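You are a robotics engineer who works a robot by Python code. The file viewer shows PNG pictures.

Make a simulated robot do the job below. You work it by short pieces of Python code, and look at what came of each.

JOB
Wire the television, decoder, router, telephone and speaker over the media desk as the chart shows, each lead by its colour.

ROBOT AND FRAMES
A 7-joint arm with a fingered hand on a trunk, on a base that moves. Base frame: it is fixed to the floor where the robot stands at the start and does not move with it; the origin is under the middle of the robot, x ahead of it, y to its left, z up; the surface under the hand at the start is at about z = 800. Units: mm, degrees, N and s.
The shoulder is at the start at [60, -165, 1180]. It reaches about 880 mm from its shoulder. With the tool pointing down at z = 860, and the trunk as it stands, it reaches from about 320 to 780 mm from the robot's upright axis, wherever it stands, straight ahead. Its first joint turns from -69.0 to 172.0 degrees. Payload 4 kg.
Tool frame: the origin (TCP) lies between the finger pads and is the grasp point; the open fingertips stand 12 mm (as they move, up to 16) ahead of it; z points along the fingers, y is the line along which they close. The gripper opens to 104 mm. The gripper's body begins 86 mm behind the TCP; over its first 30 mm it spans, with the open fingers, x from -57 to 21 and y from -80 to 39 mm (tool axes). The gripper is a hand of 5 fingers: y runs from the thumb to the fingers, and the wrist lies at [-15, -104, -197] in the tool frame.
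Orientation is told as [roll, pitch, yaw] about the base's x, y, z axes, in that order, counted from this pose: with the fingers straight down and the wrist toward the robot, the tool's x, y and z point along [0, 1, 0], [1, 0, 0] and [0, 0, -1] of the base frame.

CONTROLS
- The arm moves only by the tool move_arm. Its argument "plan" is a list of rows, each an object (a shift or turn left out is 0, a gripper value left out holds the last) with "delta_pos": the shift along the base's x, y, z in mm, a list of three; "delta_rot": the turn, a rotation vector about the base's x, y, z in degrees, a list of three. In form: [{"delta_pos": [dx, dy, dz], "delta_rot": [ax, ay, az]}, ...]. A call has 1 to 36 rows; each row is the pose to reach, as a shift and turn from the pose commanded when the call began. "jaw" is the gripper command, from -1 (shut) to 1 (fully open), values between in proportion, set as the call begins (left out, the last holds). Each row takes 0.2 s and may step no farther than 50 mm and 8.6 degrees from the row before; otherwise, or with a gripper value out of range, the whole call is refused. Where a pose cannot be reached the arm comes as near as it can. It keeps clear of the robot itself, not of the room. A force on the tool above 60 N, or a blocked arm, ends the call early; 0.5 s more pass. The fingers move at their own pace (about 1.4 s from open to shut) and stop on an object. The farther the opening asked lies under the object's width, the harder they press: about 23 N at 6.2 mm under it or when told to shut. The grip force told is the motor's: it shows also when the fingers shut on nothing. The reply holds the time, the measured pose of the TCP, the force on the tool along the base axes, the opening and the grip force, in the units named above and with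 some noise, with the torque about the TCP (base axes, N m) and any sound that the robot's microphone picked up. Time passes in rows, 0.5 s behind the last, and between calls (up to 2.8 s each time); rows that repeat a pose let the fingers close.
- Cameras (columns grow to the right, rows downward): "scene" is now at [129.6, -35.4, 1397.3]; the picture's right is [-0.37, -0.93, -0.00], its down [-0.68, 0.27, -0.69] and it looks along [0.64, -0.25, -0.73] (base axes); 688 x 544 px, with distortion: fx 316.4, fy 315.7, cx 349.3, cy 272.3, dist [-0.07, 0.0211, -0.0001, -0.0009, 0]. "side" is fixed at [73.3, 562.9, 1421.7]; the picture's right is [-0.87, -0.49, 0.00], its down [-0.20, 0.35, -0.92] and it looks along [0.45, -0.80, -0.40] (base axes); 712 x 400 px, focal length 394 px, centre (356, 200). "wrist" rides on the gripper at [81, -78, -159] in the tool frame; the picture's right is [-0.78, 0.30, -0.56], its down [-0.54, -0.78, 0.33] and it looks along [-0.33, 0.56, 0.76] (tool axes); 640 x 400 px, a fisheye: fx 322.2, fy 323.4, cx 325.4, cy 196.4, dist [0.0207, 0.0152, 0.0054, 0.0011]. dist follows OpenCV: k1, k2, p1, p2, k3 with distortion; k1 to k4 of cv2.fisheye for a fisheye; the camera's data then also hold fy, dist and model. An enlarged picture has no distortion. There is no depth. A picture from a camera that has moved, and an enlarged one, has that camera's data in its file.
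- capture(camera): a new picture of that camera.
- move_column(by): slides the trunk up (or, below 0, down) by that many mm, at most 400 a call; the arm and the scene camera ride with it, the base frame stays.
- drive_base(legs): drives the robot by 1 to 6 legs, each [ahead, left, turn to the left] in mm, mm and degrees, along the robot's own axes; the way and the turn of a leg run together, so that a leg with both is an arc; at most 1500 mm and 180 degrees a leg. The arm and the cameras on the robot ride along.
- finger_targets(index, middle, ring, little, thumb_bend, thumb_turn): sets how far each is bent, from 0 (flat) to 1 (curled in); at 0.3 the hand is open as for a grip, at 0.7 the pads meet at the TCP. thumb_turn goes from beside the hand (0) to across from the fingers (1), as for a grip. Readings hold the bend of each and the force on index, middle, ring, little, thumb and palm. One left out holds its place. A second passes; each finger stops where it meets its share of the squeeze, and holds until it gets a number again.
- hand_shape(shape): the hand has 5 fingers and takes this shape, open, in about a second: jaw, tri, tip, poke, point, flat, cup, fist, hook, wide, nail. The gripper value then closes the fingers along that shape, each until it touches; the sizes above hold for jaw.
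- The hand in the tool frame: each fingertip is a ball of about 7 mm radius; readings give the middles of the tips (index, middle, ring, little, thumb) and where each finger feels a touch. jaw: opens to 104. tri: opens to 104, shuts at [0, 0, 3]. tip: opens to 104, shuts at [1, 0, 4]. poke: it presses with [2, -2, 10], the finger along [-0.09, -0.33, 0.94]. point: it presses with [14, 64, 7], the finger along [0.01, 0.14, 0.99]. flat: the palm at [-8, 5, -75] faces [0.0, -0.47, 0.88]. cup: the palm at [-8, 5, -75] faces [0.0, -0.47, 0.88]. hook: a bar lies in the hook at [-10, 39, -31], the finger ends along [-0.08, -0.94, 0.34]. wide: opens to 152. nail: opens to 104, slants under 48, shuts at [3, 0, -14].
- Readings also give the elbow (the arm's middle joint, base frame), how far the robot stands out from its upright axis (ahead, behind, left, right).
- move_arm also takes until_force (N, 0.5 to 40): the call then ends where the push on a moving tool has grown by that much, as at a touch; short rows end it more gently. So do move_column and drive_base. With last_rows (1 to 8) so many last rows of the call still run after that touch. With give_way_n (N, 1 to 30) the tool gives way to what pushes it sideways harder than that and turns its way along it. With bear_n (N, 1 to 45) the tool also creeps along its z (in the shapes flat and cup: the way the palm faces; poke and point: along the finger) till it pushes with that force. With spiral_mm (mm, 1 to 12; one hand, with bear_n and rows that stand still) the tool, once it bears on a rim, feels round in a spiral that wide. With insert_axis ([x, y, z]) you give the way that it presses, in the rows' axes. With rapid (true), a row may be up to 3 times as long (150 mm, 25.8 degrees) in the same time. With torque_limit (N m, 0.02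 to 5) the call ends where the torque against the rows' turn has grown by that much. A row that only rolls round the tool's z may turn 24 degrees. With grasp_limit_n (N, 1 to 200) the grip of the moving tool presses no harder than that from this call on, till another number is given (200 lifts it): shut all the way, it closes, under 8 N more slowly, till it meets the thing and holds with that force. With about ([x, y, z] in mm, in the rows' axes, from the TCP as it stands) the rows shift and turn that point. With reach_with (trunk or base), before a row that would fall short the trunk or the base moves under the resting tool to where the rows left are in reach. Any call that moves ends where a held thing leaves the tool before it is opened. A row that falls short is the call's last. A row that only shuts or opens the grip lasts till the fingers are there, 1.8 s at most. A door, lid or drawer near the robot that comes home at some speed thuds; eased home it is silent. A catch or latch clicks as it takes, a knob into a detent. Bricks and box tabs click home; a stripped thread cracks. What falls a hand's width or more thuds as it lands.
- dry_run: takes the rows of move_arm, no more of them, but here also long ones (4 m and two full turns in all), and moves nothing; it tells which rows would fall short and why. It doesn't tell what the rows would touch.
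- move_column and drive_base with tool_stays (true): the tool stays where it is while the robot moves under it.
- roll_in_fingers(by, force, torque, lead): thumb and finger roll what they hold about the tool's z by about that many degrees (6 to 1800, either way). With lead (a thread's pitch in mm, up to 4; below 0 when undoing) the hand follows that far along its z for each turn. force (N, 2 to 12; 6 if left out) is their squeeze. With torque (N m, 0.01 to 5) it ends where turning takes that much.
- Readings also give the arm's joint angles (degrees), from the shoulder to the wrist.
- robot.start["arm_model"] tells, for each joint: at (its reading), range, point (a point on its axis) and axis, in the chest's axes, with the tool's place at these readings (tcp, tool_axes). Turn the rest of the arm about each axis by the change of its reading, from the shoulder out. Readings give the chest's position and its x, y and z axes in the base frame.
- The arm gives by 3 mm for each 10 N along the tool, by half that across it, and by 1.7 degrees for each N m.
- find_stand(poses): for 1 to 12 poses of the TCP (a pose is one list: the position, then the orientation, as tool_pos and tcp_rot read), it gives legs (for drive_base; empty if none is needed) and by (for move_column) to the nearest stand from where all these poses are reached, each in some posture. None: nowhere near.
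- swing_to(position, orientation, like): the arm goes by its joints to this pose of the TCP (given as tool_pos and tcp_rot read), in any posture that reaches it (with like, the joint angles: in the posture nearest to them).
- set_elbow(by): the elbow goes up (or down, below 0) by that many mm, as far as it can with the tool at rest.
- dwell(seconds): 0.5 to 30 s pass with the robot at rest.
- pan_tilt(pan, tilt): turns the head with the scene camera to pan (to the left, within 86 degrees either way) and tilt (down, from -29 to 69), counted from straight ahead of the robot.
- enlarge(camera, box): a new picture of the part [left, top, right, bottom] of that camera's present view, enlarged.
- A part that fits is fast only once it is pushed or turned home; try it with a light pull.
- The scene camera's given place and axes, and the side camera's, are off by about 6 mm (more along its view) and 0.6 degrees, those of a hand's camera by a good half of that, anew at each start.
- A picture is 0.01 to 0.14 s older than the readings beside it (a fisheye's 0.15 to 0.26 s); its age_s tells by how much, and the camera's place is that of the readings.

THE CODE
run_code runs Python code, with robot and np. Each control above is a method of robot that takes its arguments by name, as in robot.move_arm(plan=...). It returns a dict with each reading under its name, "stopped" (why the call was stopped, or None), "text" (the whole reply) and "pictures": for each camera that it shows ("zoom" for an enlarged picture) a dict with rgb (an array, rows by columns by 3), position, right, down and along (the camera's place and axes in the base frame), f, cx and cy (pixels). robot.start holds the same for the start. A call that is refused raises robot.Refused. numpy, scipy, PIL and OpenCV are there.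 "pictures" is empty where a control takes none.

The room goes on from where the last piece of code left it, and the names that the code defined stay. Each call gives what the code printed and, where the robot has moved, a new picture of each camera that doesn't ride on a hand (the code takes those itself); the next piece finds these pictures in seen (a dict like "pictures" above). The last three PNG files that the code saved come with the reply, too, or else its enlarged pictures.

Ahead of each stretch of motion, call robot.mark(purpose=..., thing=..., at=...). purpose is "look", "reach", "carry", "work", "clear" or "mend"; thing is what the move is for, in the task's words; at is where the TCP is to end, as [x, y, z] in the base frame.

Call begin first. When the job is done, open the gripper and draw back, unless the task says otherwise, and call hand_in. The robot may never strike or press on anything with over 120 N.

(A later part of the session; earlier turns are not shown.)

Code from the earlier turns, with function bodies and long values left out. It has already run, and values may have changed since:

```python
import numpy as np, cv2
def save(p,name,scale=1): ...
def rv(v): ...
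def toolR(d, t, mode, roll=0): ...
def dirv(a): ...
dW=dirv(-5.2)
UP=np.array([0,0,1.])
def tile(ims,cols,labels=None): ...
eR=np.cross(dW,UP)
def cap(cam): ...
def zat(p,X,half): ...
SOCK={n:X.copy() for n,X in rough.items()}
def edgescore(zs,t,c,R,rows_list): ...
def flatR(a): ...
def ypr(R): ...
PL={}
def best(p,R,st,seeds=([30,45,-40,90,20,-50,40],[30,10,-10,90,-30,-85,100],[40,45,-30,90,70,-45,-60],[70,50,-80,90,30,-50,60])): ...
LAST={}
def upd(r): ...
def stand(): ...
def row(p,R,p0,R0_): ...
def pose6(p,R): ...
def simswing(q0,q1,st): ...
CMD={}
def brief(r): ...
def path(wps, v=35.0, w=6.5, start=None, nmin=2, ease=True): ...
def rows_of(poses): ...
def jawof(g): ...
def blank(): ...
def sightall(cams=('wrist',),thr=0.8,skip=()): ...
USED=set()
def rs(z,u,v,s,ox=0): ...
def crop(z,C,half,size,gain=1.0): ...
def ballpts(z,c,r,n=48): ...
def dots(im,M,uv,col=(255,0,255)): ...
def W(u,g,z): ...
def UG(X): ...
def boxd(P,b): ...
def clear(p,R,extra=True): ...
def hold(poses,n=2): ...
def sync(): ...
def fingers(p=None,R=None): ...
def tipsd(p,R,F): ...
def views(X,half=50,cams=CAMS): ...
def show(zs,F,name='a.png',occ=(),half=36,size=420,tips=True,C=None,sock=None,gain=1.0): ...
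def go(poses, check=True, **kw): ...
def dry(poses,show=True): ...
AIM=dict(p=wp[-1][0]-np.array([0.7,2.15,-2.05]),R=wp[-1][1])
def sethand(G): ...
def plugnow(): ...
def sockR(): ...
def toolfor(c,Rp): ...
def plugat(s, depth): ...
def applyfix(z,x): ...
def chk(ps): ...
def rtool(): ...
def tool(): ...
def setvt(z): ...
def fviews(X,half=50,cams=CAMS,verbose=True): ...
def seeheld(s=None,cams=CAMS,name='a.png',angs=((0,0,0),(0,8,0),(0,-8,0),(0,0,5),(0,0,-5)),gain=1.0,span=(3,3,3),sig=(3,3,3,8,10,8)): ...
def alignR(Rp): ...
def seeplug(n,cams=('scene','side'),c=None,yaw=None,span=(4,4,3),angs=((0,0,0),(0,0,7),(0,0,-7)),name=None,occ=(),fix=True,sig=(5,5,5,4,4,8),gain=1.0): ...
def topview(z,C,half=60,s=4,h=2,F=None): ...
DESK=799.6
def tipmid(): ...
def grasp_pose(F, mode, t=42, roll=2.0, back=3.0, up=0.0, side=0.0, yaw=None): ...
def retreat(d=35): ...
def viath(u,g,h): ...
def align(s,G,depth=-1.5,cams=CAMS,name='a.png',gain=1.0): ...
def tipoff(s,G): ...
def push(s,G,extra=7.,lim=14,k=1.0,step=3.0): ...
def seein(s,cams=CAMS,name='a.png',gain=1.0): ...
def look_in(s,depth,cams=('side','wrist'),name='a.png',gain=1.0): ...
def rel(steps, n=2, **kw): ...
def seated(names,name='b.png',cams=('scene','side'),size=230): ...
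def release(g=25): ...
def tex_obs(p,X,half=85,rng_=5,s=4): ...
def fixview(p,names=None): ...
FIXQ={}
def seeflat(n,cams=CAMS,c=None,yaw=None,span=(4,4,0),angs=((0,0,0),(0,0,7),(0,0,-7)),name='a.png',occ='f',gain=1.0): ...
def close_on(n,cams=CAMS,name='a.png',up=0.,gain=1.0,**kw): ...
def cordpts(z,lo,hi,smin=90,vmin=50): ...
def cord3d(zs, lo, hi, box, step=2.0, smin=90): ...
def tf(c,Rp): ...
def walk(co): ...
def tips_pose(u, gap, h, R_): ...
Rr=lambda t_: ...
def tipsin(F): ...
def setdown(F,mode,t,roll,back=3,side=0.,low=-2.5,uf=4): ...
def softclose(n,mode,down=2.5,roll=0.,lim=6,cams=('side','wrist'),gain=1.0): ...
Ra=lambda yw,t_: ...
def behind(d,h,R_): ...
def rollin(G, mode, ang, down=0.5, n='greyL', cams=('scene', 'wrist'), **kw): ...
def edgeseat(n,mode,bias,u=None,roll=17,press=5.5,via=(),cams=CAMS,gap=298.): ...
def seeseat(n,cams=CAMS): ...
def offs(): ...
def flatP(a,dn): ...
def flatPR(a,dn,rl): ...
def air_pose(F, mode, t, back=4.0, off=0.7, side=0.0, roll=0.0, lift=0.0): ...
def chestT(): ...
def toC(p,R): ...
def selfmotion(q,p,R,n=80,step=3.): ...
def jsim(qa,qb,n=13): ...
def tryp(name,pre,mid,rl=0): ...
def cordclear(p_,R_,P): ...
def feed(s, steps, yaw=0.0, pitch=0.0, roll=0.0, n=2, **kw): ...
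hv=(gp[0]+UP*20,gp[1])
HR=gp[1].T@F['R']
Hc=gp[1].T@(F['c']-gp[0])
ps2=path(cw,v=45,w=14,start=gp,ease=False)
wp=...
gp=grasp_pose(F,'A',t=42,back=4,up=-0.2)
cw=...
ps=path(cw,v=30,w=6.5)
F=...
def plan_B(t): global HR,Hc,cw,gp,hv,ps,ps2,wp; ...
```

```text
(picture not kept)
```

```python
robot.mark(purpose='clear',thing='black lead, plug in decoder HDMI',at=retreat(42)[0].round().tolist())
CMD.update(AIM); go([(AIM['p']+dW*3,AIM['R'])]*2,jaw=jawof(30),check=False)
AIM['p']=AIM['p']-dW*2; plan_B(50); AIM['p']=AIM['p']+dW*2; CMD.update(AIM)
robot.mark(purpose='reach',thing='black lead, other plug',at=gp[0].round().tolist())
r=go(hold(ps,2))
F=seeflat('blackR',gain=1.3); seated(['DHDMI','LAN1','LAN2'])
```

```text
t 385.1 pos [615.6, -212.5, 1019.2] rot [38.7, -2.0, -98.0] F [-0.3, 0.0, 1.1] gap 21.2 grip 0.0 q [36, 20, -36, 99, -20, -113, 126]  
    err to target [ 3.1  0.6 -3.7] [-0.3  0.1  0.1] bias [ 3.1  0.6 -3.7] [-0.3  0.1  0.1]
rows 17 min clearance (60.7, 'plugDHDMI') desk 27.6
dry: 19 every row is in reach
rows 12 min clearance (21.1, 'tv') desk 54.0
dry: 22 every row is in reach
t 389.9 pos [382.7, -450.3, 827.7] rot [-49.8, 0.7, -25.2] F [0.2, -0.4, -0.5] gap 28.9 grip 0.0 q [-8, 35, -12, 101, -27, -85, 29]  
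    err to target [ 0.9  1.3 -2.7] [0.2 0.  0.2] bias [ 0.9  1.3 -2.7] [0.2 0.  0.2]
    scene 6 [-0.    0.01  0.09 -0.01 -0.    0.  ];    side 6 [ 0.02 -0.    0.02 -0.    0.    0.  ];    wrist 24 [ 1.06  0.69 -1.46  0.13  0.22 -0.07]; seen-read [0.5 0.1 1.4] seen-aim [ 1.4  1.5 -1.3]
blackR u,gap,z [423.8 236.9 805.8] ypr [-116.3    0.    -0.2] desk 799.9 [0.97, 0.86, 0.64] sd [0.08 0.08 0.07 0.48 0.33 0.35]
   tips in plug frame [array([-4.9, 24.4, 20.5]), array([ -4.8, -21.1,  21.8])] clear (146.2, 'handset', 26.2)
DHDMI body off face -0.2 [-3.5  0.7  3.1] [0.33, 0.88]
LAN1 body off face 2.1 [-0.3 -0.5  0.8] [0.75, 0.71]
LAN2 body off face -0.6 [ 1.4 -1.  -2.6] [0.98, 0.85]
at 390 s; pictures: scene, side, a.png, b.png
```

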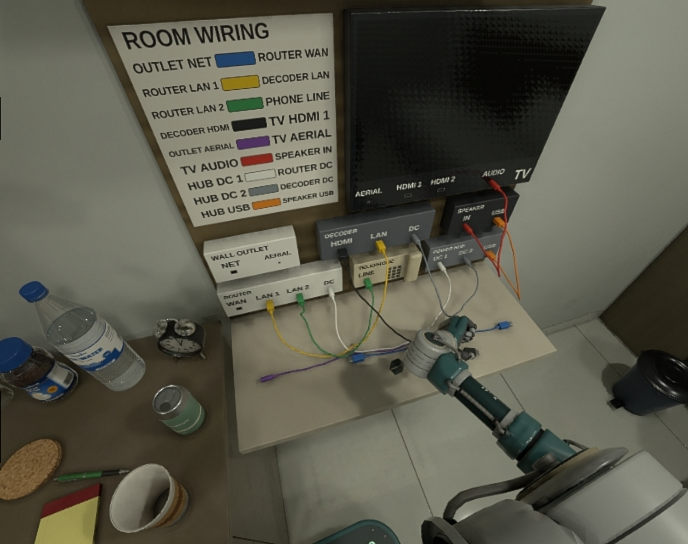

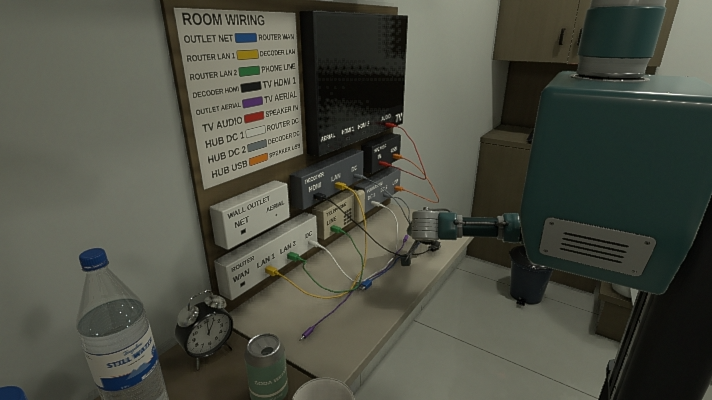

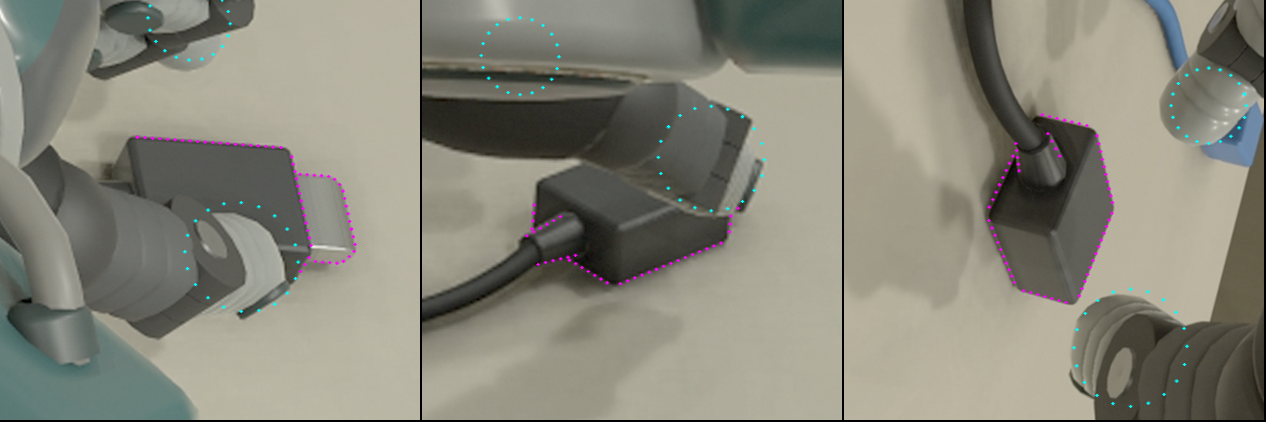

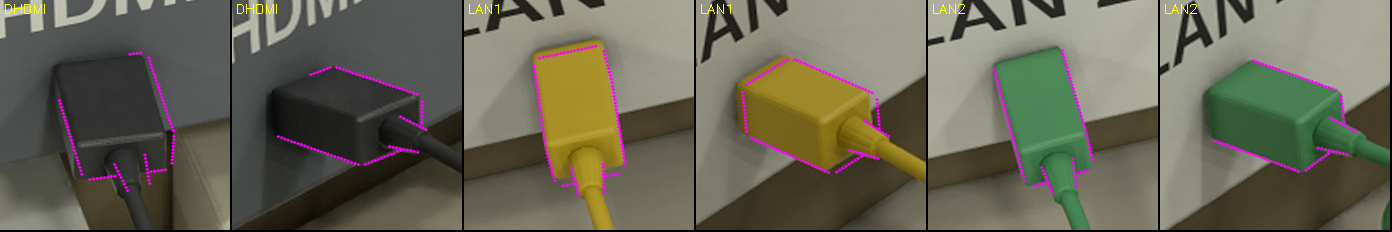

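```python
gp=grasp_pose(F,'B',t=50,back=4,up=-0.2); print(clear(*gp))
sync(); r=go(hold(path([gp],v=5,w=2),1),until_force=4); print(LAST['finger forces'])
G=close_on('blackR',gain=1.3); tipsin(G)
```

```text
(147.0, 'handset', 7.6)
t 391.8 pos [383.6, -453.5, 808.6] rot [-49.6, 0.4, -26.4] F [1.0, 0.0, 1.9] gap 32.7 grip 4.0 q [-7, 34, -13, 97, -28, -83, 31]  
    err to target [ 1.8 -2.2 -1.8] [ 0.3 -0.4 -0.1] bias [ 3.2 -0.7 -3.1] [ 0.4 -0.3  0.6]
[1.5, 0.0, 0.0, 0.0, 0.9, 0.1]
t 393.1 pos [382.4, -453.2, 810.8] rot [-49.7, 0.4, -26.4] F [-1.3, -0.8, 4.7] gap 23.1 grip 23.1 q [-7, 34, -13, 97, -28, -83, 31]  
    err to target [ 2.  -0.4 -0.9] [ 0.4 -0.2  0.6] bias [ 2.  -0.4 -0.9] [ 0.4 -0.2  0.6]
[18.8, 0.1, 0.0, 0.0, 14.0, 0.1] [ 1.3 15.3  2.3] [ -0.3 -15.5   2.1]
    scene 6 [-0.03  0.01  0.2  -0.01 -0.   -0.  ];    side 6 [ 0.02 -0.    0.01 -0.    0.    0.  ];    wrist 24 [-0.02  0.01 -1.66  0.22  0.    0.02]; seen-read [ 0.6  0.6 -0.3] seen-aim [ 2.6  0.2 -1.2]
held [424.2 233.9 805.9] [-117.1   -0.3   -1.1] [0.91, 0.84] pinch in plug frame [-3.7 -0.2  2.8]
tips in plug frame [array([-4.4, 14.8,  2.3]), array([ -3. , -16. ,   3.2])] forces [18.8, 0.1, 0.0, 0.0, 14.0, 0.1] F [-1.3, -0.8, 4.7] [-0.02, 0.15, 2.5] touch-centre [array([ 1.2, -2.8, -2.4]), array([-0.2,  4.9,  0.1])]
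at 393 s; pictures: scene, side, a.png
```

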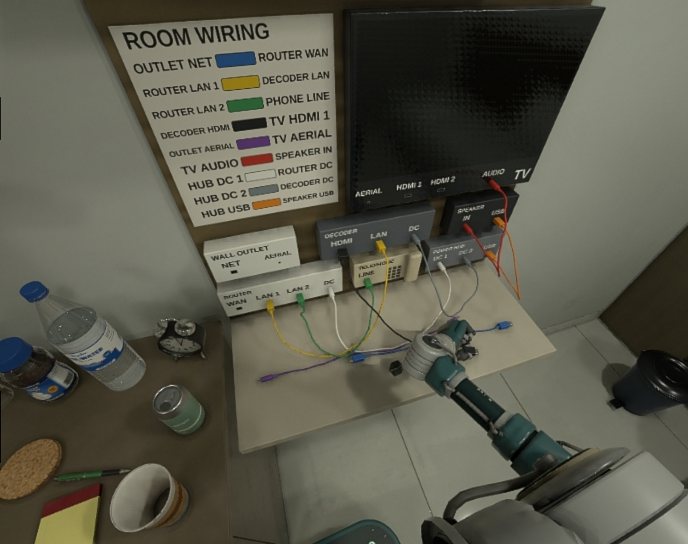

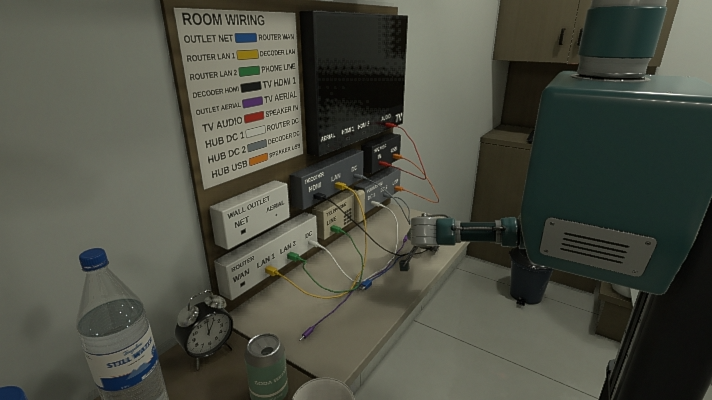

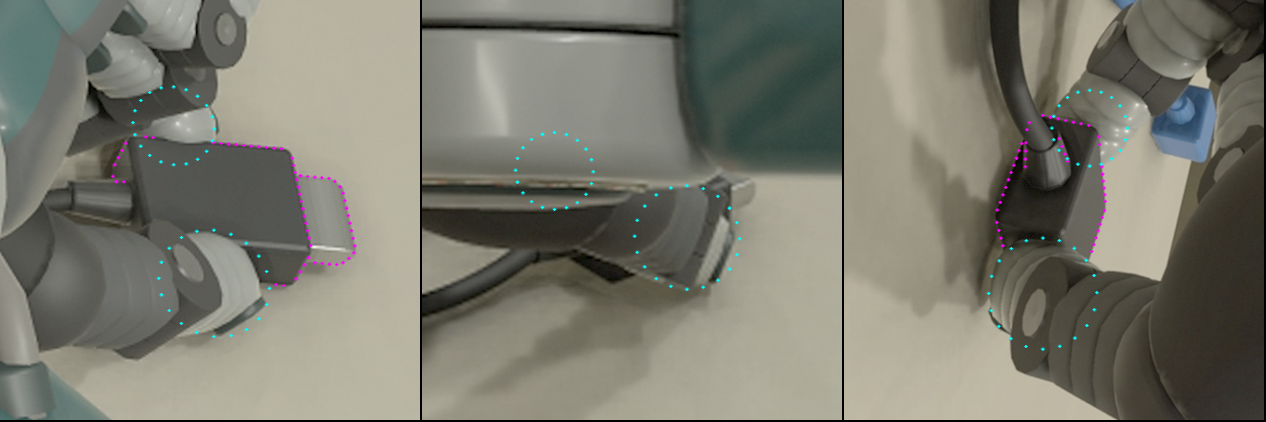

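```python
cw=[toolfor(G['c']+UP*22-eR*3,G['R']),toolfor(W(385,215,950),flatR(-70)),toolfor(W(325,105,1122),flatR(-15)),toolfor(plugat('THDMI1',-9),sockR())]
sync(); ps=path(cw,v=32,w=6.5); chk(ps)
robot.mark(purpose='carry',thing='black lead, plug to TV HDMI 1',at=cw[-1][0].round().tolist())
r=go(hold(ps,2)); G=seeheld('THDMI1',gain=1.5,angs=((0,0,0),(0,8,0),(0,-8,0),(5,0,0),(-5,0,0)))
```

```text
rows 21 min clearance (37.0, 'tv') desk 23.5
t 398.5 pos [587.2, -363.3, 1138.9] rot [-50.2, -0.6, 85.6] F [0.0, -0.3, 0.6] gap 19.6 grip 10.2 q [-48, 100, 40, 95, 143, -34, -121]  
    err to target [ 0.7 -1.2  0.1] [-0.1 -0.1 -0.6] bias [ 3.3 -1.  -1.1] [-0.1  0.2  0.3]
    scene 4 [-0.05 -0.    0.12  0.    0.   -0.01];    side 4 [ 0.02  0.    0.01  0.   -0.   -0.  ];    wrist 42 [ 0.2  -0.15  0.56  0.05  0.05  0.03]; seen-read [ 0.9  0.6 -0.1] seen-aim [ 4.1 -0.4 -1.1]
plug [ 312.5   29.1 1133. ] moved in hand [ 1.3 -0.2 -1.3] [ 0.8 -2.1 -0.8] q [0.69, 0.8] sd [0.14 0.11 0.06 0.63 0.27 0.7 ]
tip to socket (right, gap, up) [ 1.31  6.12 -0.34] yaw,pitch,roll [-1.3  2.2  0.8]
at 399 s; pictures: scene, side, a.png
```

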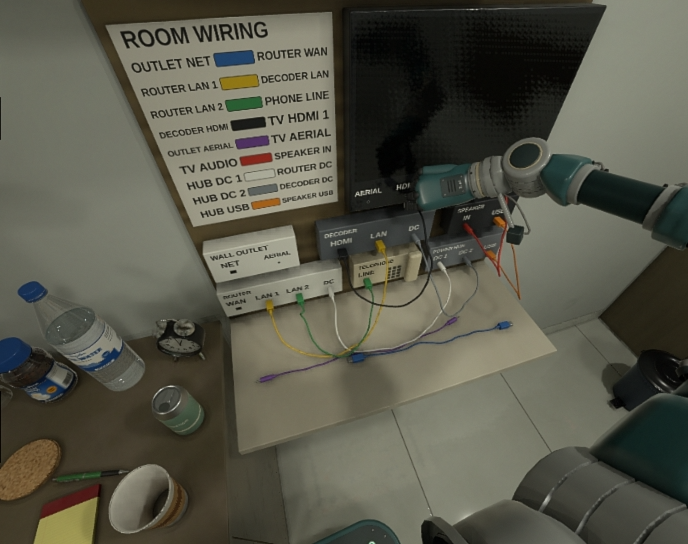

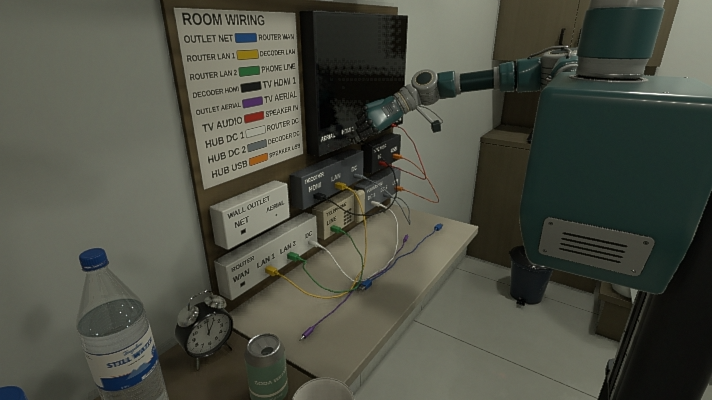

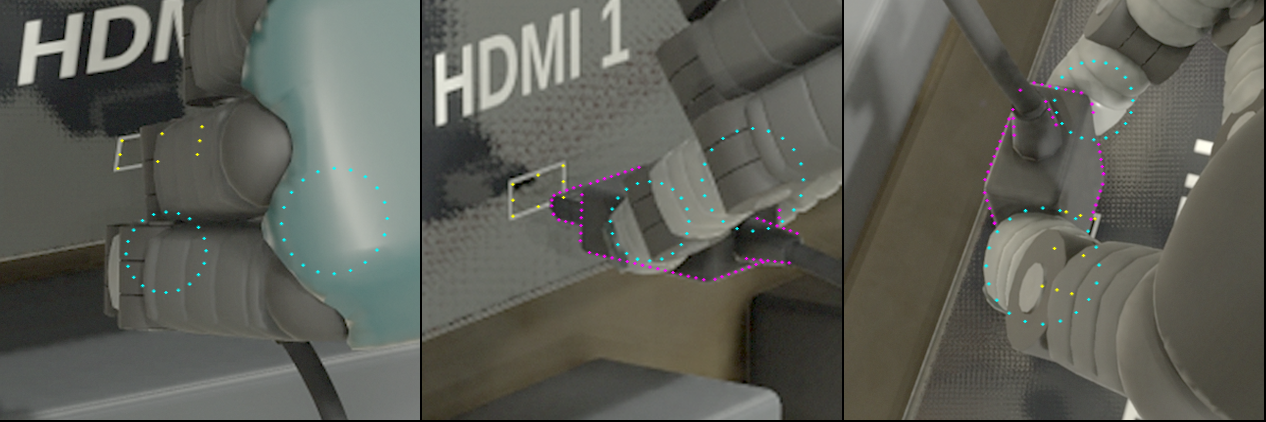

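```python
G=align('THDMI1',G,cams=('side','wrist'),gain=1.2); print(LAST['finger forces'])
save(tile([crop(z,G['c']+dW*10,36,600,1.2)[0] for z in G['zs']],2),'b.png')
```

```text
t 399.4 pos [592.1, -363.7, 1139.2] rot [-48.2, 0.2, 87.0] F [0.7, 0.8, -0.1] gap 19.6 grip 10.4 q [-49, 102, 40, 93, 145, -37, -122]  
    err to target [-0.9 -1.3 -1.1] [-0.2 -0.1  0. ] bias [ 3.3 -1.8 -2.2] [-0.1  0.   0.4]
    side 4 [ 0.02  0.    0.01  0.   -0.   -0.  ];    wrist 41 [ 1.79 -0.46  0.96  0.13 -0.08  0.05]; seen-read [0.3 3.1 0.9] seen-aim [ 3.6  1.3 -1.3]
plug [ 310.4   25.1 1134.3] moved in hand [-0.  -0.4  0.2] [-0.  -0.8 -0.4] q [0.72, 0.92] sd [0.13 0.1  0.06 0.59 0.27 0.66]
tip to socket (right, gap, up) [-1.33  2.18  0.44] yaw,pitch,roll [-0.1  1.  -0.2]
[8.6, 0.0, 0.0, 0.1, 8.7, 0.0]
at 400 s; pictures: scene, side, a.png, b.png
```

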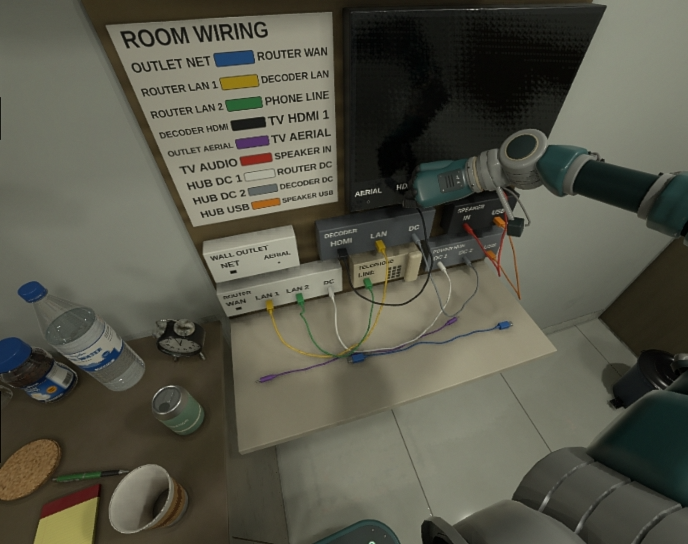

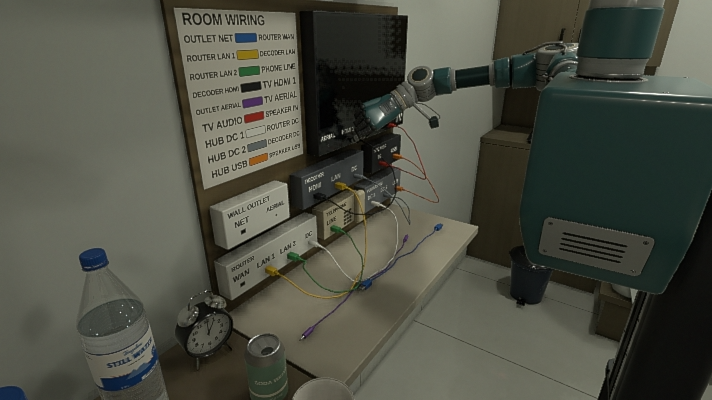

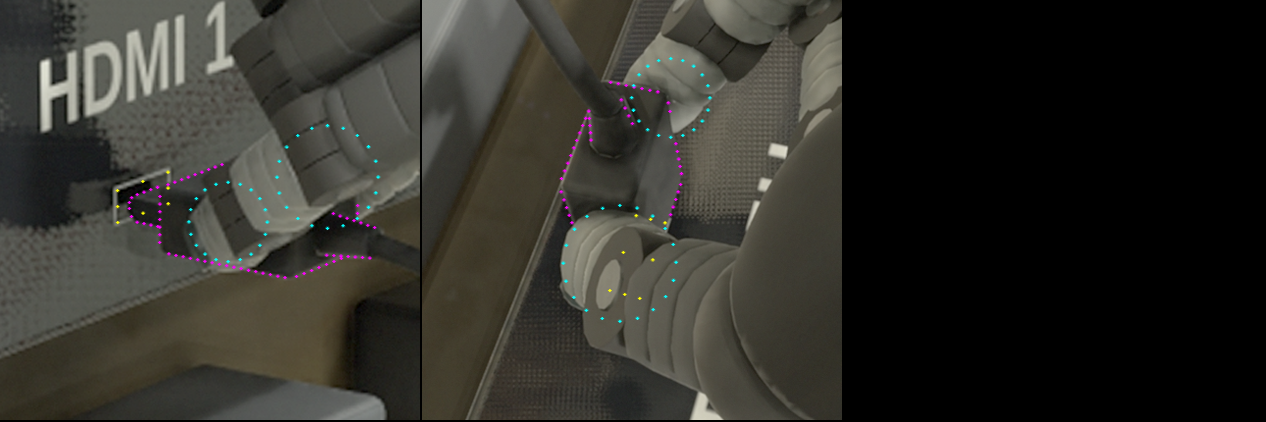

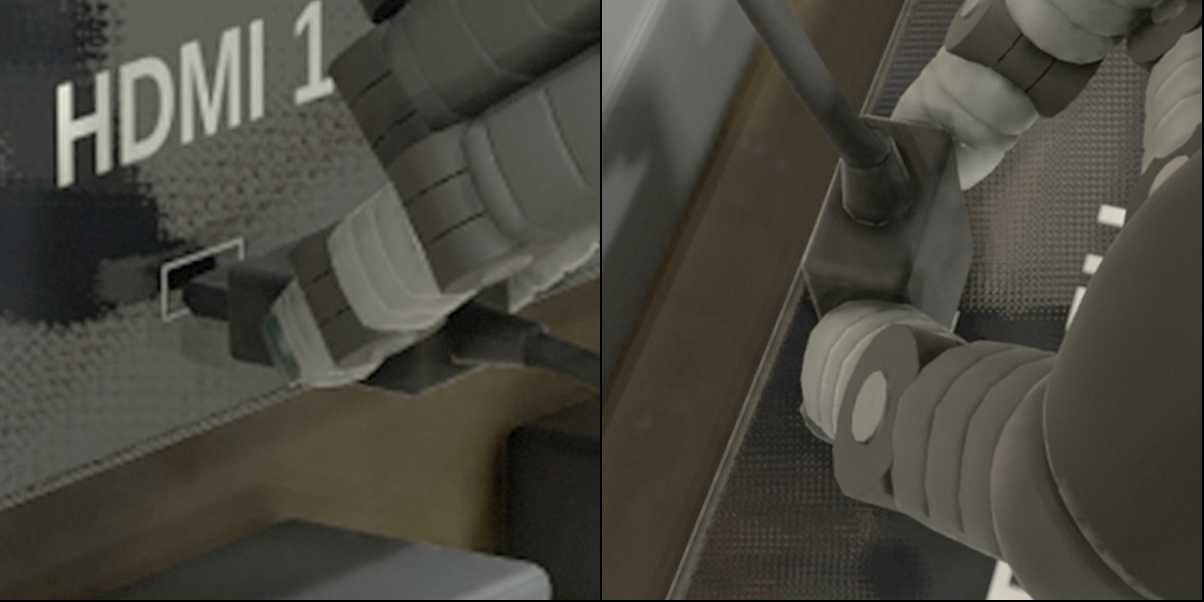

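```python
sethand(G); o=[]
for k in range(4):
    G=seeheld('THDMI1',cams=('side','wrist'),gain=1.2,angs=((0,0,0),),span=(2,2,2),sig=(2,2,2,2,2,2)); o.append(tipoff('THDMI1',G)); print(FIXQ)
print(np.mean(o,0).round(2),np.std(o,0).round(2))
```

```text
side 4 [ 0.02  0.    0.01  0.   -0.   -0.  ];    wrist 45 [ 1.84 -0.43  0.97  0.14 -0.09  0.06]; seen-read [0.3 3.1 0.9] seen-aim [ 3.6  1.3 -1.3]
plug [ 310.4   25.1 1134.3] moved in hand [-0. -0.  0.] [ 0.2  0.2 -0. ] q [0.74, 0.9] sd [0.12 0.1  0.06 0.58 0.27 0.65]
tip to socket (right, gap, up) [-1.32  2.16  0.4 ] yaw,pitch,roll [-0.1  0.8 -0. ]
{'side': 0.15, 'sidesd': [0.09, 0.08, 0.17], 'wrist': 0.37, 'wristsd': [0.05, 0.07, 0.09], 'scene': 0.21, 'scenesd': [0.07, 0.1, 0.18]}
    side 4 [ 0.02  0.    0.01  0.   -0.   -0.  ];    wrist 45 [ 1.84 -0.43  0.97  0.14 -0.09  0.06]; seen-read [0.3 3.1 0.9] seen-aim [ 3.6  1.3 -1.3]
plug [ 310.4   25.  1134.3] moved in hand [ 0.1 -0.   0.1] [ 0.4  0.5 -0.4] q [0.78, 0.83] sd [0.13 0.11 0.06 0.57 0.25 0.63]
tip to socket (right, gap, up) [-1.19  2.06  0.31] yaw,pitch,roll [-0.4  0.5  0.2]
{'side': 0.16, 'sidesd': [0.09, 0.08, 0.17], 'wrist': 0.36, 'wristsd': [0.05, 0.07, 0.09], 'scene': 0.21, 'scenesd': [0.07, 0.1, 0.18]}
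    side 4 [ 0.02  0.    0.01  0.   -0.   -0.  ];    wrist 45 [ 1.84 -0.43  0.97  0.14 -0.09  0.06]; seen-read [0.3 3.1 0.9] seen-aim [ 3.6  1.3 -1.3]
plug [ 310.4   25.1 1134.3] moved in hand [ 0.  -0.   0.1] [ 0.2  0.3 -0.1] q [0.7, 0.93] sd [0.13 0.1  0.06 0.57 0.26 0.62]
tip to socket (right, gap, up) [-1.27  2.14  0.39] yaw,pitch,roll [-0.2  0.7  0. ]
{'side': 0.16, 'sidesd': [0.09, 0.08, 0.17], 'wrist': 0.37, 'wristsd': [0.05, 0.07, 0.09], 'scene': 0.21, 'scenesd': [0.07, 0.1, 0.18]}
    side 4 [ 0.02  0.    0.01  0.   -0.   -0.  ];    wrist 45 [ 1.84 -0.43  0.97  0.14 -0.09  0.06]; seen-read [0.3 3.1 0.9] seen-aim [ 3.6  1.3 -1.3]
plug [ 310.4   25.1 1134.3] moved in hand [ 0.1 -0.   0.1] [ 0.3  0.4 -0.3] q [0.71, 0.93] sd [0.12 0.1  0.06 0.57 0.25 0.61]
tip to socket (right, gap, up) [-1.2   2.1   0.35] yaw,pitch,roll [-0.4  0.6  0.1]
{'side': 0.15, 'sidesd': [0.09, 0.08, 0.17], 'wrist': 0.37, 'wristsd': [0.05, 0.07, 0.09], 'scene': 0.21, 'scenesd': [0.07, 0.1, 0.18]}
[-1.25  2.12  0.36] [0.06 0.04 0.03]
at 400 s; pictures: a.png
```

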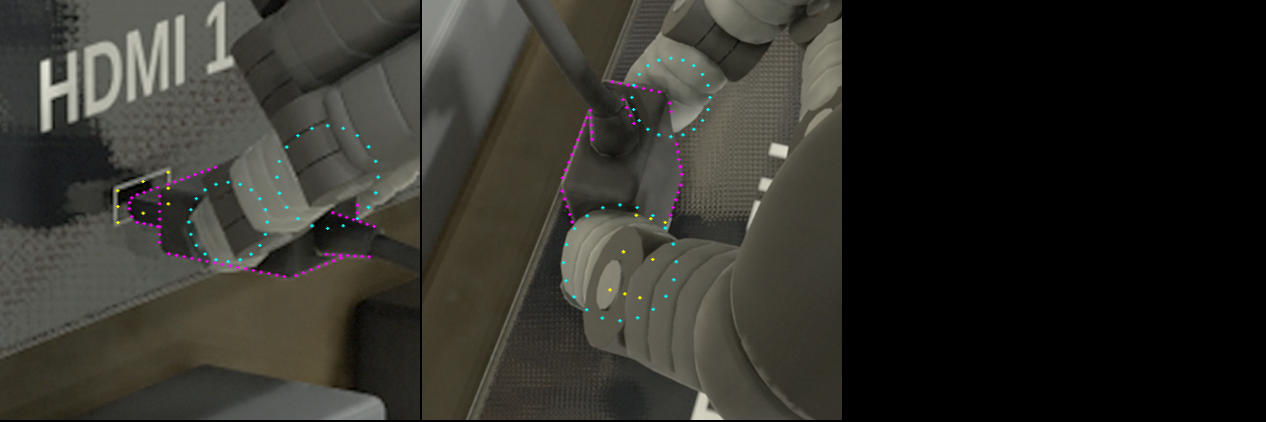

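```python
code='''
def feed2(s,steps,n=2,**kw):
    # steps (in,right,up,yaw,pitch) from the aim, turning about the socket's mouth
    CMD.update(AIM); p_,R_=AIM['p'],AIM['R']; ps=[]; piv=p_+(SOCK[s]-tool()[0])
    for st in steps:
        a_,b_,c_,y_,q_=(list(st)+[0,0])[:5]; Q=rv(UP*y_+eR*q_)
        ps.append((piv+Q@(p_-piv)+dW*a_+eR*b_+UP*c_,Q@R_))
    r=go(hold(ps,n),check=kw.pop('check',True),**kw); f_=np.array(r.get('mean force',r['contact_force'])); FT=r['fingertips']
    print('F(in,right,up)',np.round([f_@dW,f_@eR,f_[2]],1),r['finger forces'],FT[0],FT[4],'T',r['ft_torque']); return r
'''
open('lib29.py','w').write(code); exec(code)
sethand(G)
r=feed2('THDMI1',[(0.7,1.2,-.35),(2.5,1.2,-.35),(5.5,1.2,-.35),(8.5,1.3,-.35,1),(11.5,1.5,-.35,3),(14,1.8,-.35,5),(16,2,-.35,6)])
G=look_in('THDMI1',8,gain=1.2)
```

```text
t 401.4 pos [599.8, -367.6, 1138.9] rot [-47.9, -0.1, 93.3] F [-11.5, 1.5, 1.1] gap 18.2 grip 23.0 q [-56, 106, 45, 84, 155, -45, -133]  
    err to target [-4.5  0.9 -2.2] [0.1 0.3 0.7] bias [-4.5  0.9 -2.2] [0.1 0.3 0.7]
F(in,right,up) [-10.9  -1.3   0.8] [23.9, 0.0, 0.0, 0.0, 21.9, 0.0] [-0.1, 15.0, 3.4] [2.0, -14.5, 2.5] T [-0.05, 0.03, 0.05]
    side 4 [ 0.02  0.    0.01  0.   -0.   -0.  ];    wrist 41 [ 0.58 -1.11 -0.39 -0.13  0.02 -0.03]; seen-read [1.5 2.2 2.3] seen-aim [-3.1  3.2  0.1]
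tip [-0.3 -5.   0.4] ypr [2.9 0.1 0.5] [0.68, 0.86] pinch [-2.7 -1.1  3.9]
at 402 s; pictures: scene, side, a.png
```

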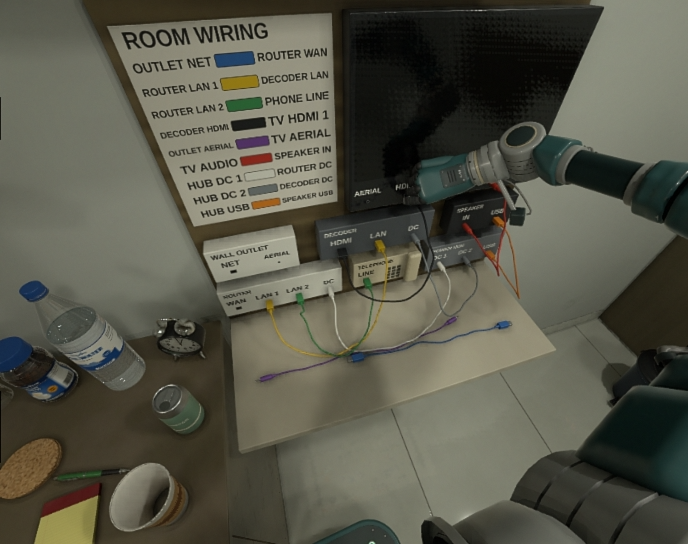

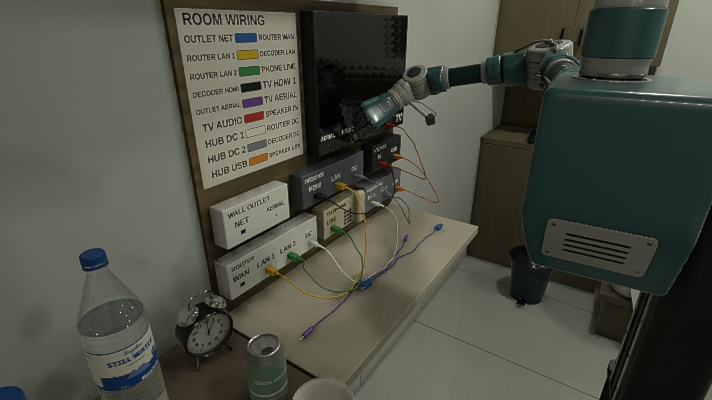

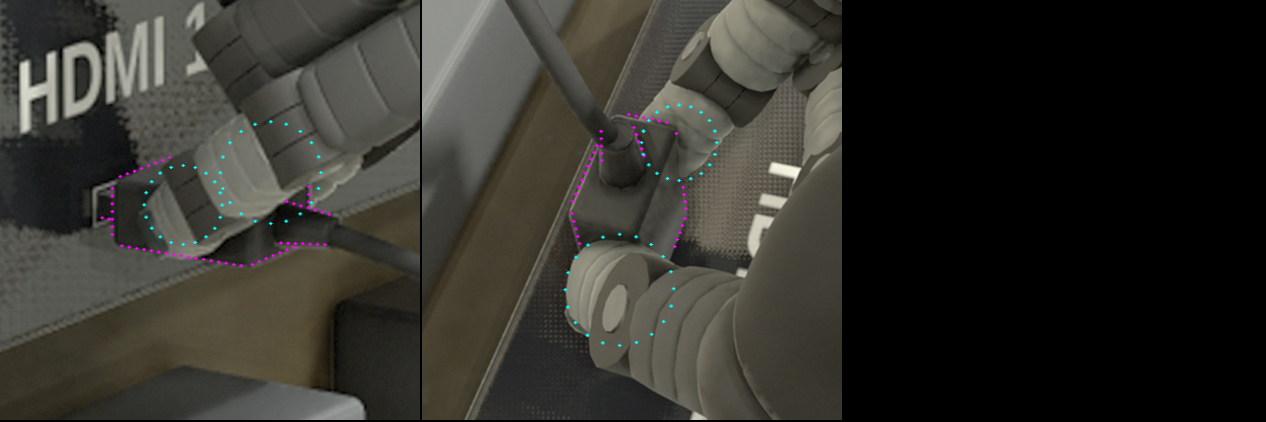

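```python
r=feed2('THDMI1',[(2,-.3,0),(4,-.5,0),(5.5,-.5,0)])
G=look_in('THDMI1',8,gain=1.2)
```

```text
t 402.8 pos [604.9, -367.4, 1139.4] rot [-47.9, -0.1, 93.3] F [-14.7, 3.0, 0.9] gap 18.3 grip 22.8 q [-57, 107, 45, 83, 156, -45, -134]  
    heard snap
    err to target [-5.   1.1 -1.7] [0.1 0.3 0.7] bias [-5.   1.1 -1.7] [0.1 0.3 0.7]
F(in,right,up) [-13.9  -1.3   0.8] [25.0, 0.0, 0.0, 0.0, 22.5, 0.0] [-0.1, 15.0, 3.4] [2.0, -14.5, 2.5] T [0.03, 0.01, 0.02]
    side 4 [ 0.02  0.    0.01  0.   -0.   -0.  ];    wrist 44 [ 1.3   1.04  0.33  0.06 -0.01 -0.  ]; seen-read [0.7 2.1 1.6] seen-aim [-4.3  3.2 -0. ]
tip [-2.1 -8.3  0.4] ypr [ 4.8 -0.   3.8] [0.82, 0.93] pinch [-1.8 -1.5  3.8]
at 403 s; pictures: scene, side, a.png
```

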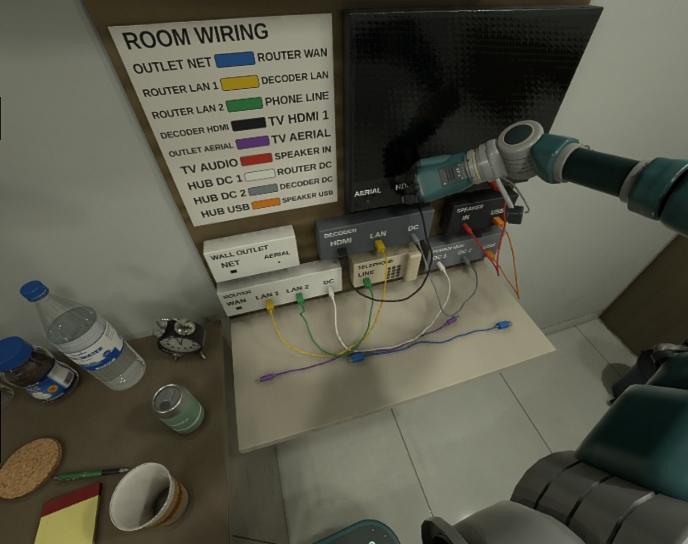

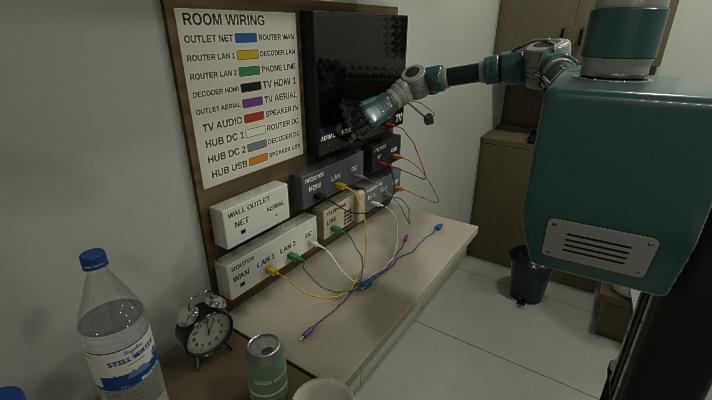

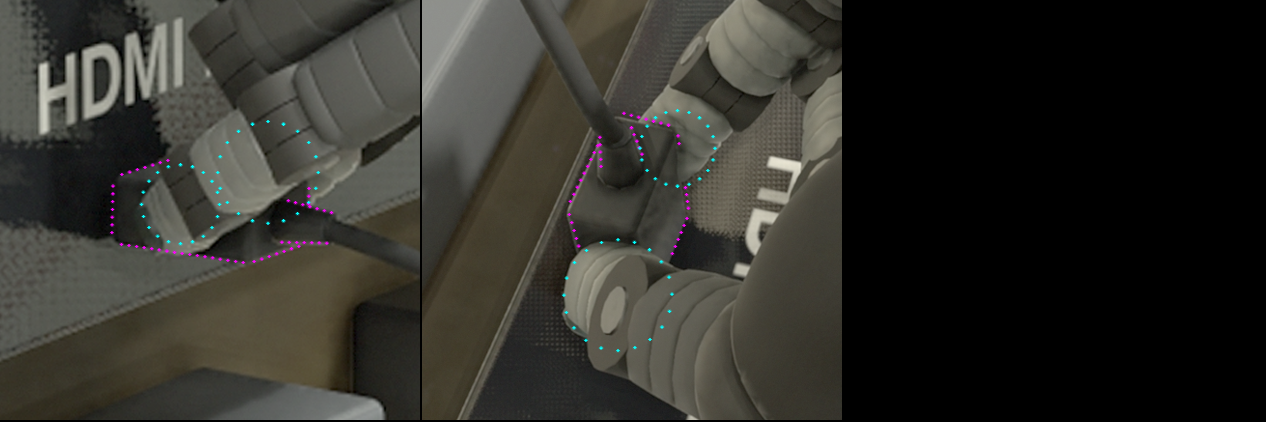

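```python
r=feed2('THDMI1',[(-4,-.2,0,-2),(-8.5,-.4,0,-4.5),(-12.3,-.5,0,-6)])
G=look_in('THDMI1',9,gain=1.2)
sc=cap('scene'); sd=cap('side')
save(tile([zat(sc,W(200,140,860),190)['rgb'],zat(sd,W(200,140,860),170)['rgb']],2),'b.png')
```

```text
t 404.2 pos [601.6, -365.4, 1138.4] rot [-48.3, 0.2, 86.8] F [3.3, -1.5, -0.3] gap 17.7 grip 23.3 q [-51, 104, 41, 91, 147, -36, -123]  
    err to target [ 3.9 -0.3 -2.7] [-0.1 -0.1  0.2] bias [ 3.9 -0.3 -2.7] [-0.1 -0.1  0.2]
F(in,right,up) [2.2 0.7 0.1] [18.0, 0.0, 0.0, 0.0, 18.5, 0.1] [0.9, 14.1, 2.5] [-1.6, -15.8, 3.2] T [0.06, 0.0, -0.04]
    side 4 [ 0.02  0.    0.01  0.   -0.   -0.  ];    wrist 43 [ 0.56 -0.1  -0.37 -0.03  0.06 -0.07]; seen-read [1.3 2.4 1.1] seen-aim [ 5.2  2.1 -1.6]
tip [-1.  -8.5  0.5] ypr [ 3.9  1.5 -2. ] [0.69, 0.94] pinch [-3.8 -0.2  3.8]
at 404 s; pictures: scene, side, a.png, b.png
```

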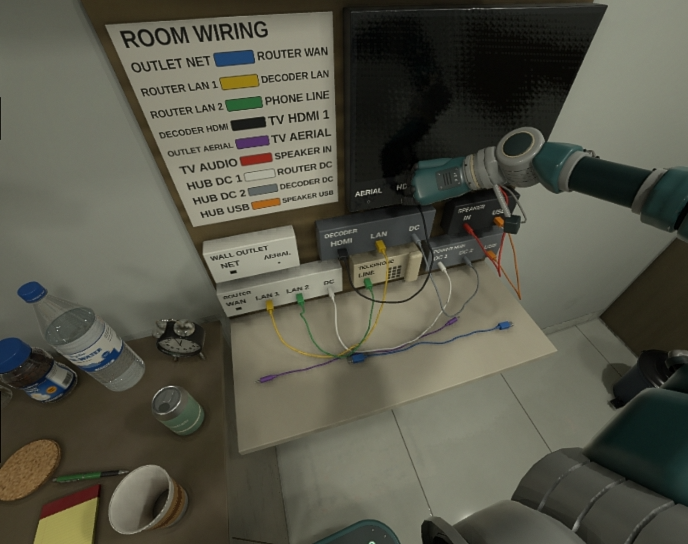

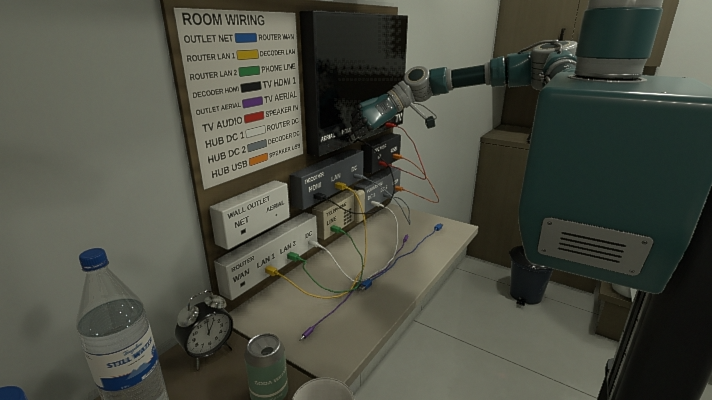

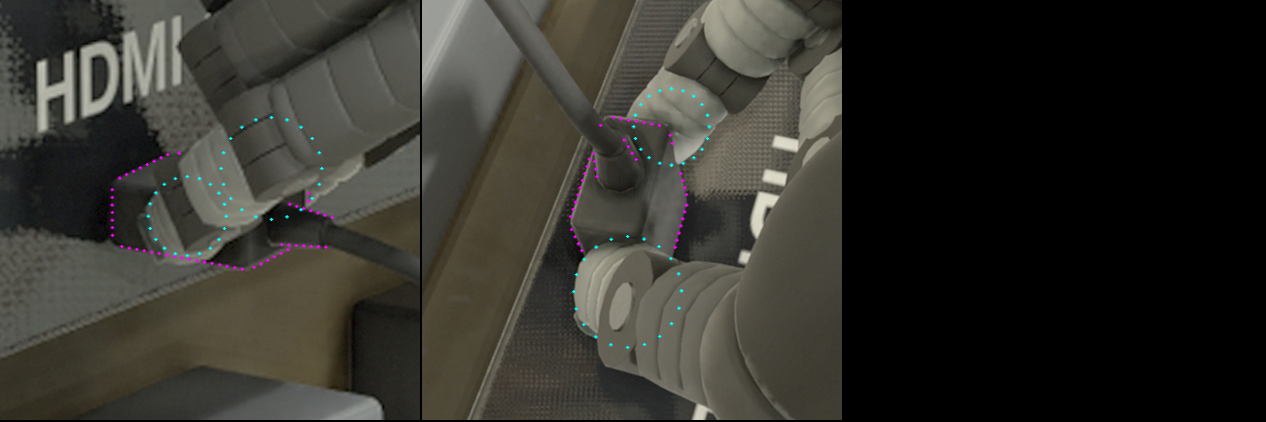

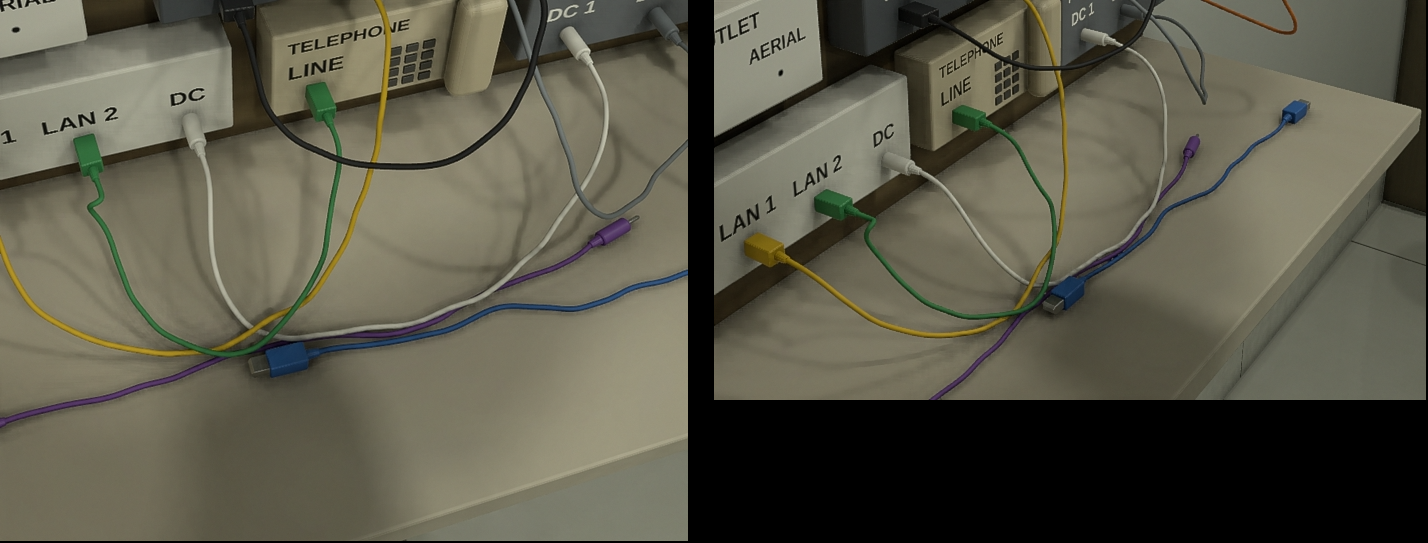

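```python
USED.add('THDMI1')
C=W(170,140,850); zs=fviews(C,130,('scene','side'))
GRN=cord3d(zs,50,85,((40,260),(40,190),(800,900)),1.5); YEL=cord3d(zs,17,30,((-40,280),(40,190),(800,930)),1.5,smin=150)
for nm,P in (('g',GRN),('y',YEL)):
    print(nm,[(u,*np.median(P[np.abs(P[:,0]-u)<1.6][:,1:],0).round().astype(int).tolist()) for u in range(100,250,15) if (np.abs(P[:,0]-u)<1.6).any()])
F=seeflat('blueL',('scene','side'),occ=(),name='a.png')
for t in (36,42,48):
    gp=grasp_pose(F,'A',t=t,back=4,up=.1,roll=3); print(t,clear(*gp),cordclear(*gp,GRN),cordclear(*gp,YEL))
```

```text
scene 4 [-0.01  0.02 -0.06 -0.01 -0.   -0.  ];    side 4 [ 0.02  0.    0.01  0.   -0.   -0.  ]; seen-read [1.3 2.4 1.1] seen-aim [ 5.2  2.1 -1.6]
g [(100, 184, 866), (115, 166, 827), (130, 158, 815), (145, 154, 818), (160, 148, 832), (175, 140, 844), (190, 127, 856), (205, 100, 866), (220, 73, 880)]
y [(100, 175, 861), (115, 158, 830), (130, 152, 828), (145, 145, 826), (160, 136, 814), (175, 144, 838), (190, 139, 857), (205, 132, 882), (220, 120, 916)]
    scene 4 [-0.01  0.02 -0.06 -0.01 -0.   -0.  ];    side 4 [ 0.02  0.    0.01  0.   -0.   -0.  ]; seen-read [1.3 2.4 1.1] seen-aim [ 5.2  2.1 -1.6]
blueL u,gap,z [151.1 169.4 806.5] ypr [83.7  0.9  0.8] desk 799.6 [0.97, 0.88] sd [0.07 0.07 0.09 0.72 0.35 0.25]
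36 (92.6, 'plugLINE', 11.1) (np.float64(-9.9), 2, [181.0, 134.0, 850.0]) (np.float64(-11.6), 5, [196.0, 139.0, 880.0])
42 (92.5, 'plugLINE', 10.1) (np.float64(-10.1), 2, [184.0, 134.0, 848.0]) (np.float64(-11.0), 4, [197.0, 138.0, 866.0])
48 (92.7, 'plugLINE', 4.3) (np.float64(-6.3), 2, [186.0, 132.0, 844.0]) (np.float64(-9.8), 3, [194.0, 136.0, 852.0])
at 404 s; pictures: a.png
```

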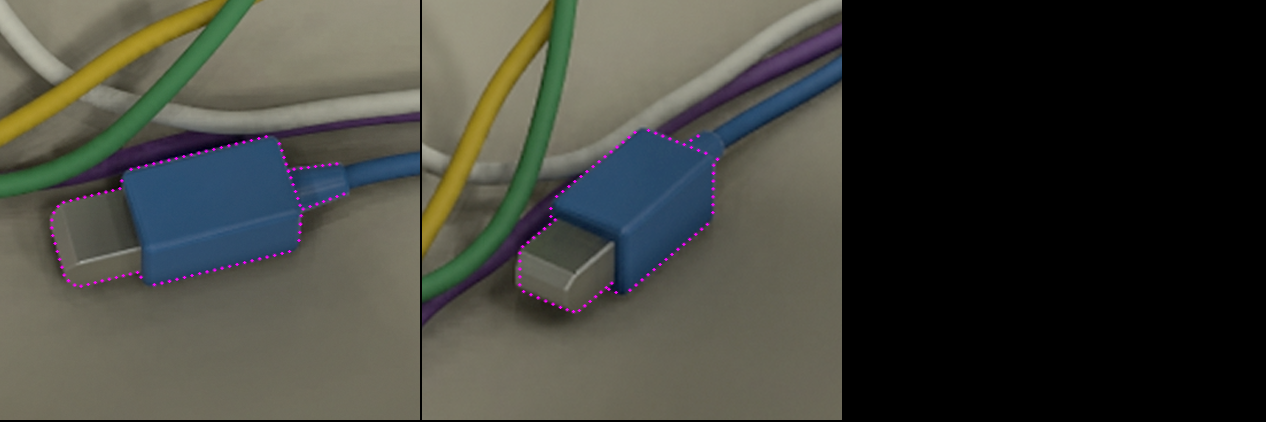

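```python
print(LAST['time'],LAST['joint angles'],LAST['finger forces'])
F=PL['blueL']; CMD.update(AIM)
def plan_blue(t,mid):
    global HR,Hc,gp,hv,wp,ps,cw,ps2
    gp=grasp_pose(F,'A',t=t,back=4,up=.2,roll=4); hv=(gp[0]+UP*24-dW*14,gp[1]); a=ypr(F['R'])[0]
    p_,R_=AIM['p']+dW*2,AIM['R']
    wp=[(p_+(UP*.75-dW*.66)*42,R_)]+mid+[(W(160,215,880),toolR(dirv(a-3),t-6,'A')),hv]
    ps=path(wp,v=38,w=7.5,start=(p_,R_)); chk(ps[2:]); ok=dry(ps)
    HR=gp[1].T@F['R']; Hc=gp[1].T@(F['c']-gp[0])
    cw=[tf(F['c']+UP*15-dW*15,F['R']),tf(W(60,215,860),flatR(75)),tf(W(-80,150,895),flatR(25)),tf(SOCK['WAN']-dW*14,sockR())]
    ps2=path(cw,v=60,w=14,start=gp,ease=False); chk(ps2); dry(ps[1::2]+[gp]+ps2)
    return ok
for k in (0,4): print(k,(grasp_pose(F,'A',t=44,back=4,up=.2,roll=4)[0]+grasp_pose(F,'A',t=44,back=4,up=.2,roll=4)[1]@np.array([0,(13 if k==0 else -14),3.4]))[2]-DESK)
for mid in ([(W(270,200,1120),toolR(dirv(-60),20,'B')),(W(210,225,990),toolR(dirv(90),15,'A'))],
            [(W(270,180,1130),toolR(dirv(-90),35,'B')),(W(210,225,990),toolR(dirv(85),10,'A'))],
            [(W(250,190,1100),toolR(dirv(-50),0,'B'))]):
    plan_blue(44,mid)
blank()
```

```text
404.2 [-50.9, 103.8, 41.0, 90.8, 147.4, -36.4, -123.2] [18.0, 0.0, 0.0, 0.0, 18.5, 0.1]
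0 7.208388362434221
4 9.09181315352555
rows 21 min clearance (68.0, 'plugTHDMI1') desk 31.8
dry: 23 every row is in reach
rows 9 min clearance (18.1, 'router') desk 41.1
dry: 21 would fall short: row 20 (row 20: the arm would meet the robot's body; short by 26.0 mm and 6.0 degrees; another posture of the arm reaches the last pose; with reach_with the robot looks for a place from which the rows are in reach)
rows 25 min clearance (59.3, 'plugTHDMI1') desk 31.8
dry: 27 would fall short: row 24, 25, 26, 27 (row 24: joint 1, 7 at its end (1 is at the shoulder); short by 20.0 mm and 4.0 degrees; another posture of the arm reaches the last pose; with reach_with the robot looks for a place from which the rows are in reach)
rows 9 min clearance (18.1, 'router') desk 41.1
dry: 23 would fall short: row 12, 13, 14, 15, 16, 17, 18, 19, 20, 21, 22, 23 (row 12: joint 1, 7 at its end (1 is at the shoulder); short by 19.0 mm and 4.0 degrees; another posture of the arm reaches the last pose; with reach_with the robot looks for a place from which the rows are in reach)
rows 20 min clearance (67.8, 'plugTHDMI1') desk 31.8
dry: 22 every row is in reach
rows 9 min clearance (18.1, 'router') desk 41.1
dry: 21 would fall short: row 20 (row 20: the arm would meet the robot's body; short by 45.0 mm and 11.0 degrees; another posture of the arm reaches the last pose; with reach_with the robot looks for a place from which the rows are in reach)
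at 404 s; pictures: scene, side, z.png
```

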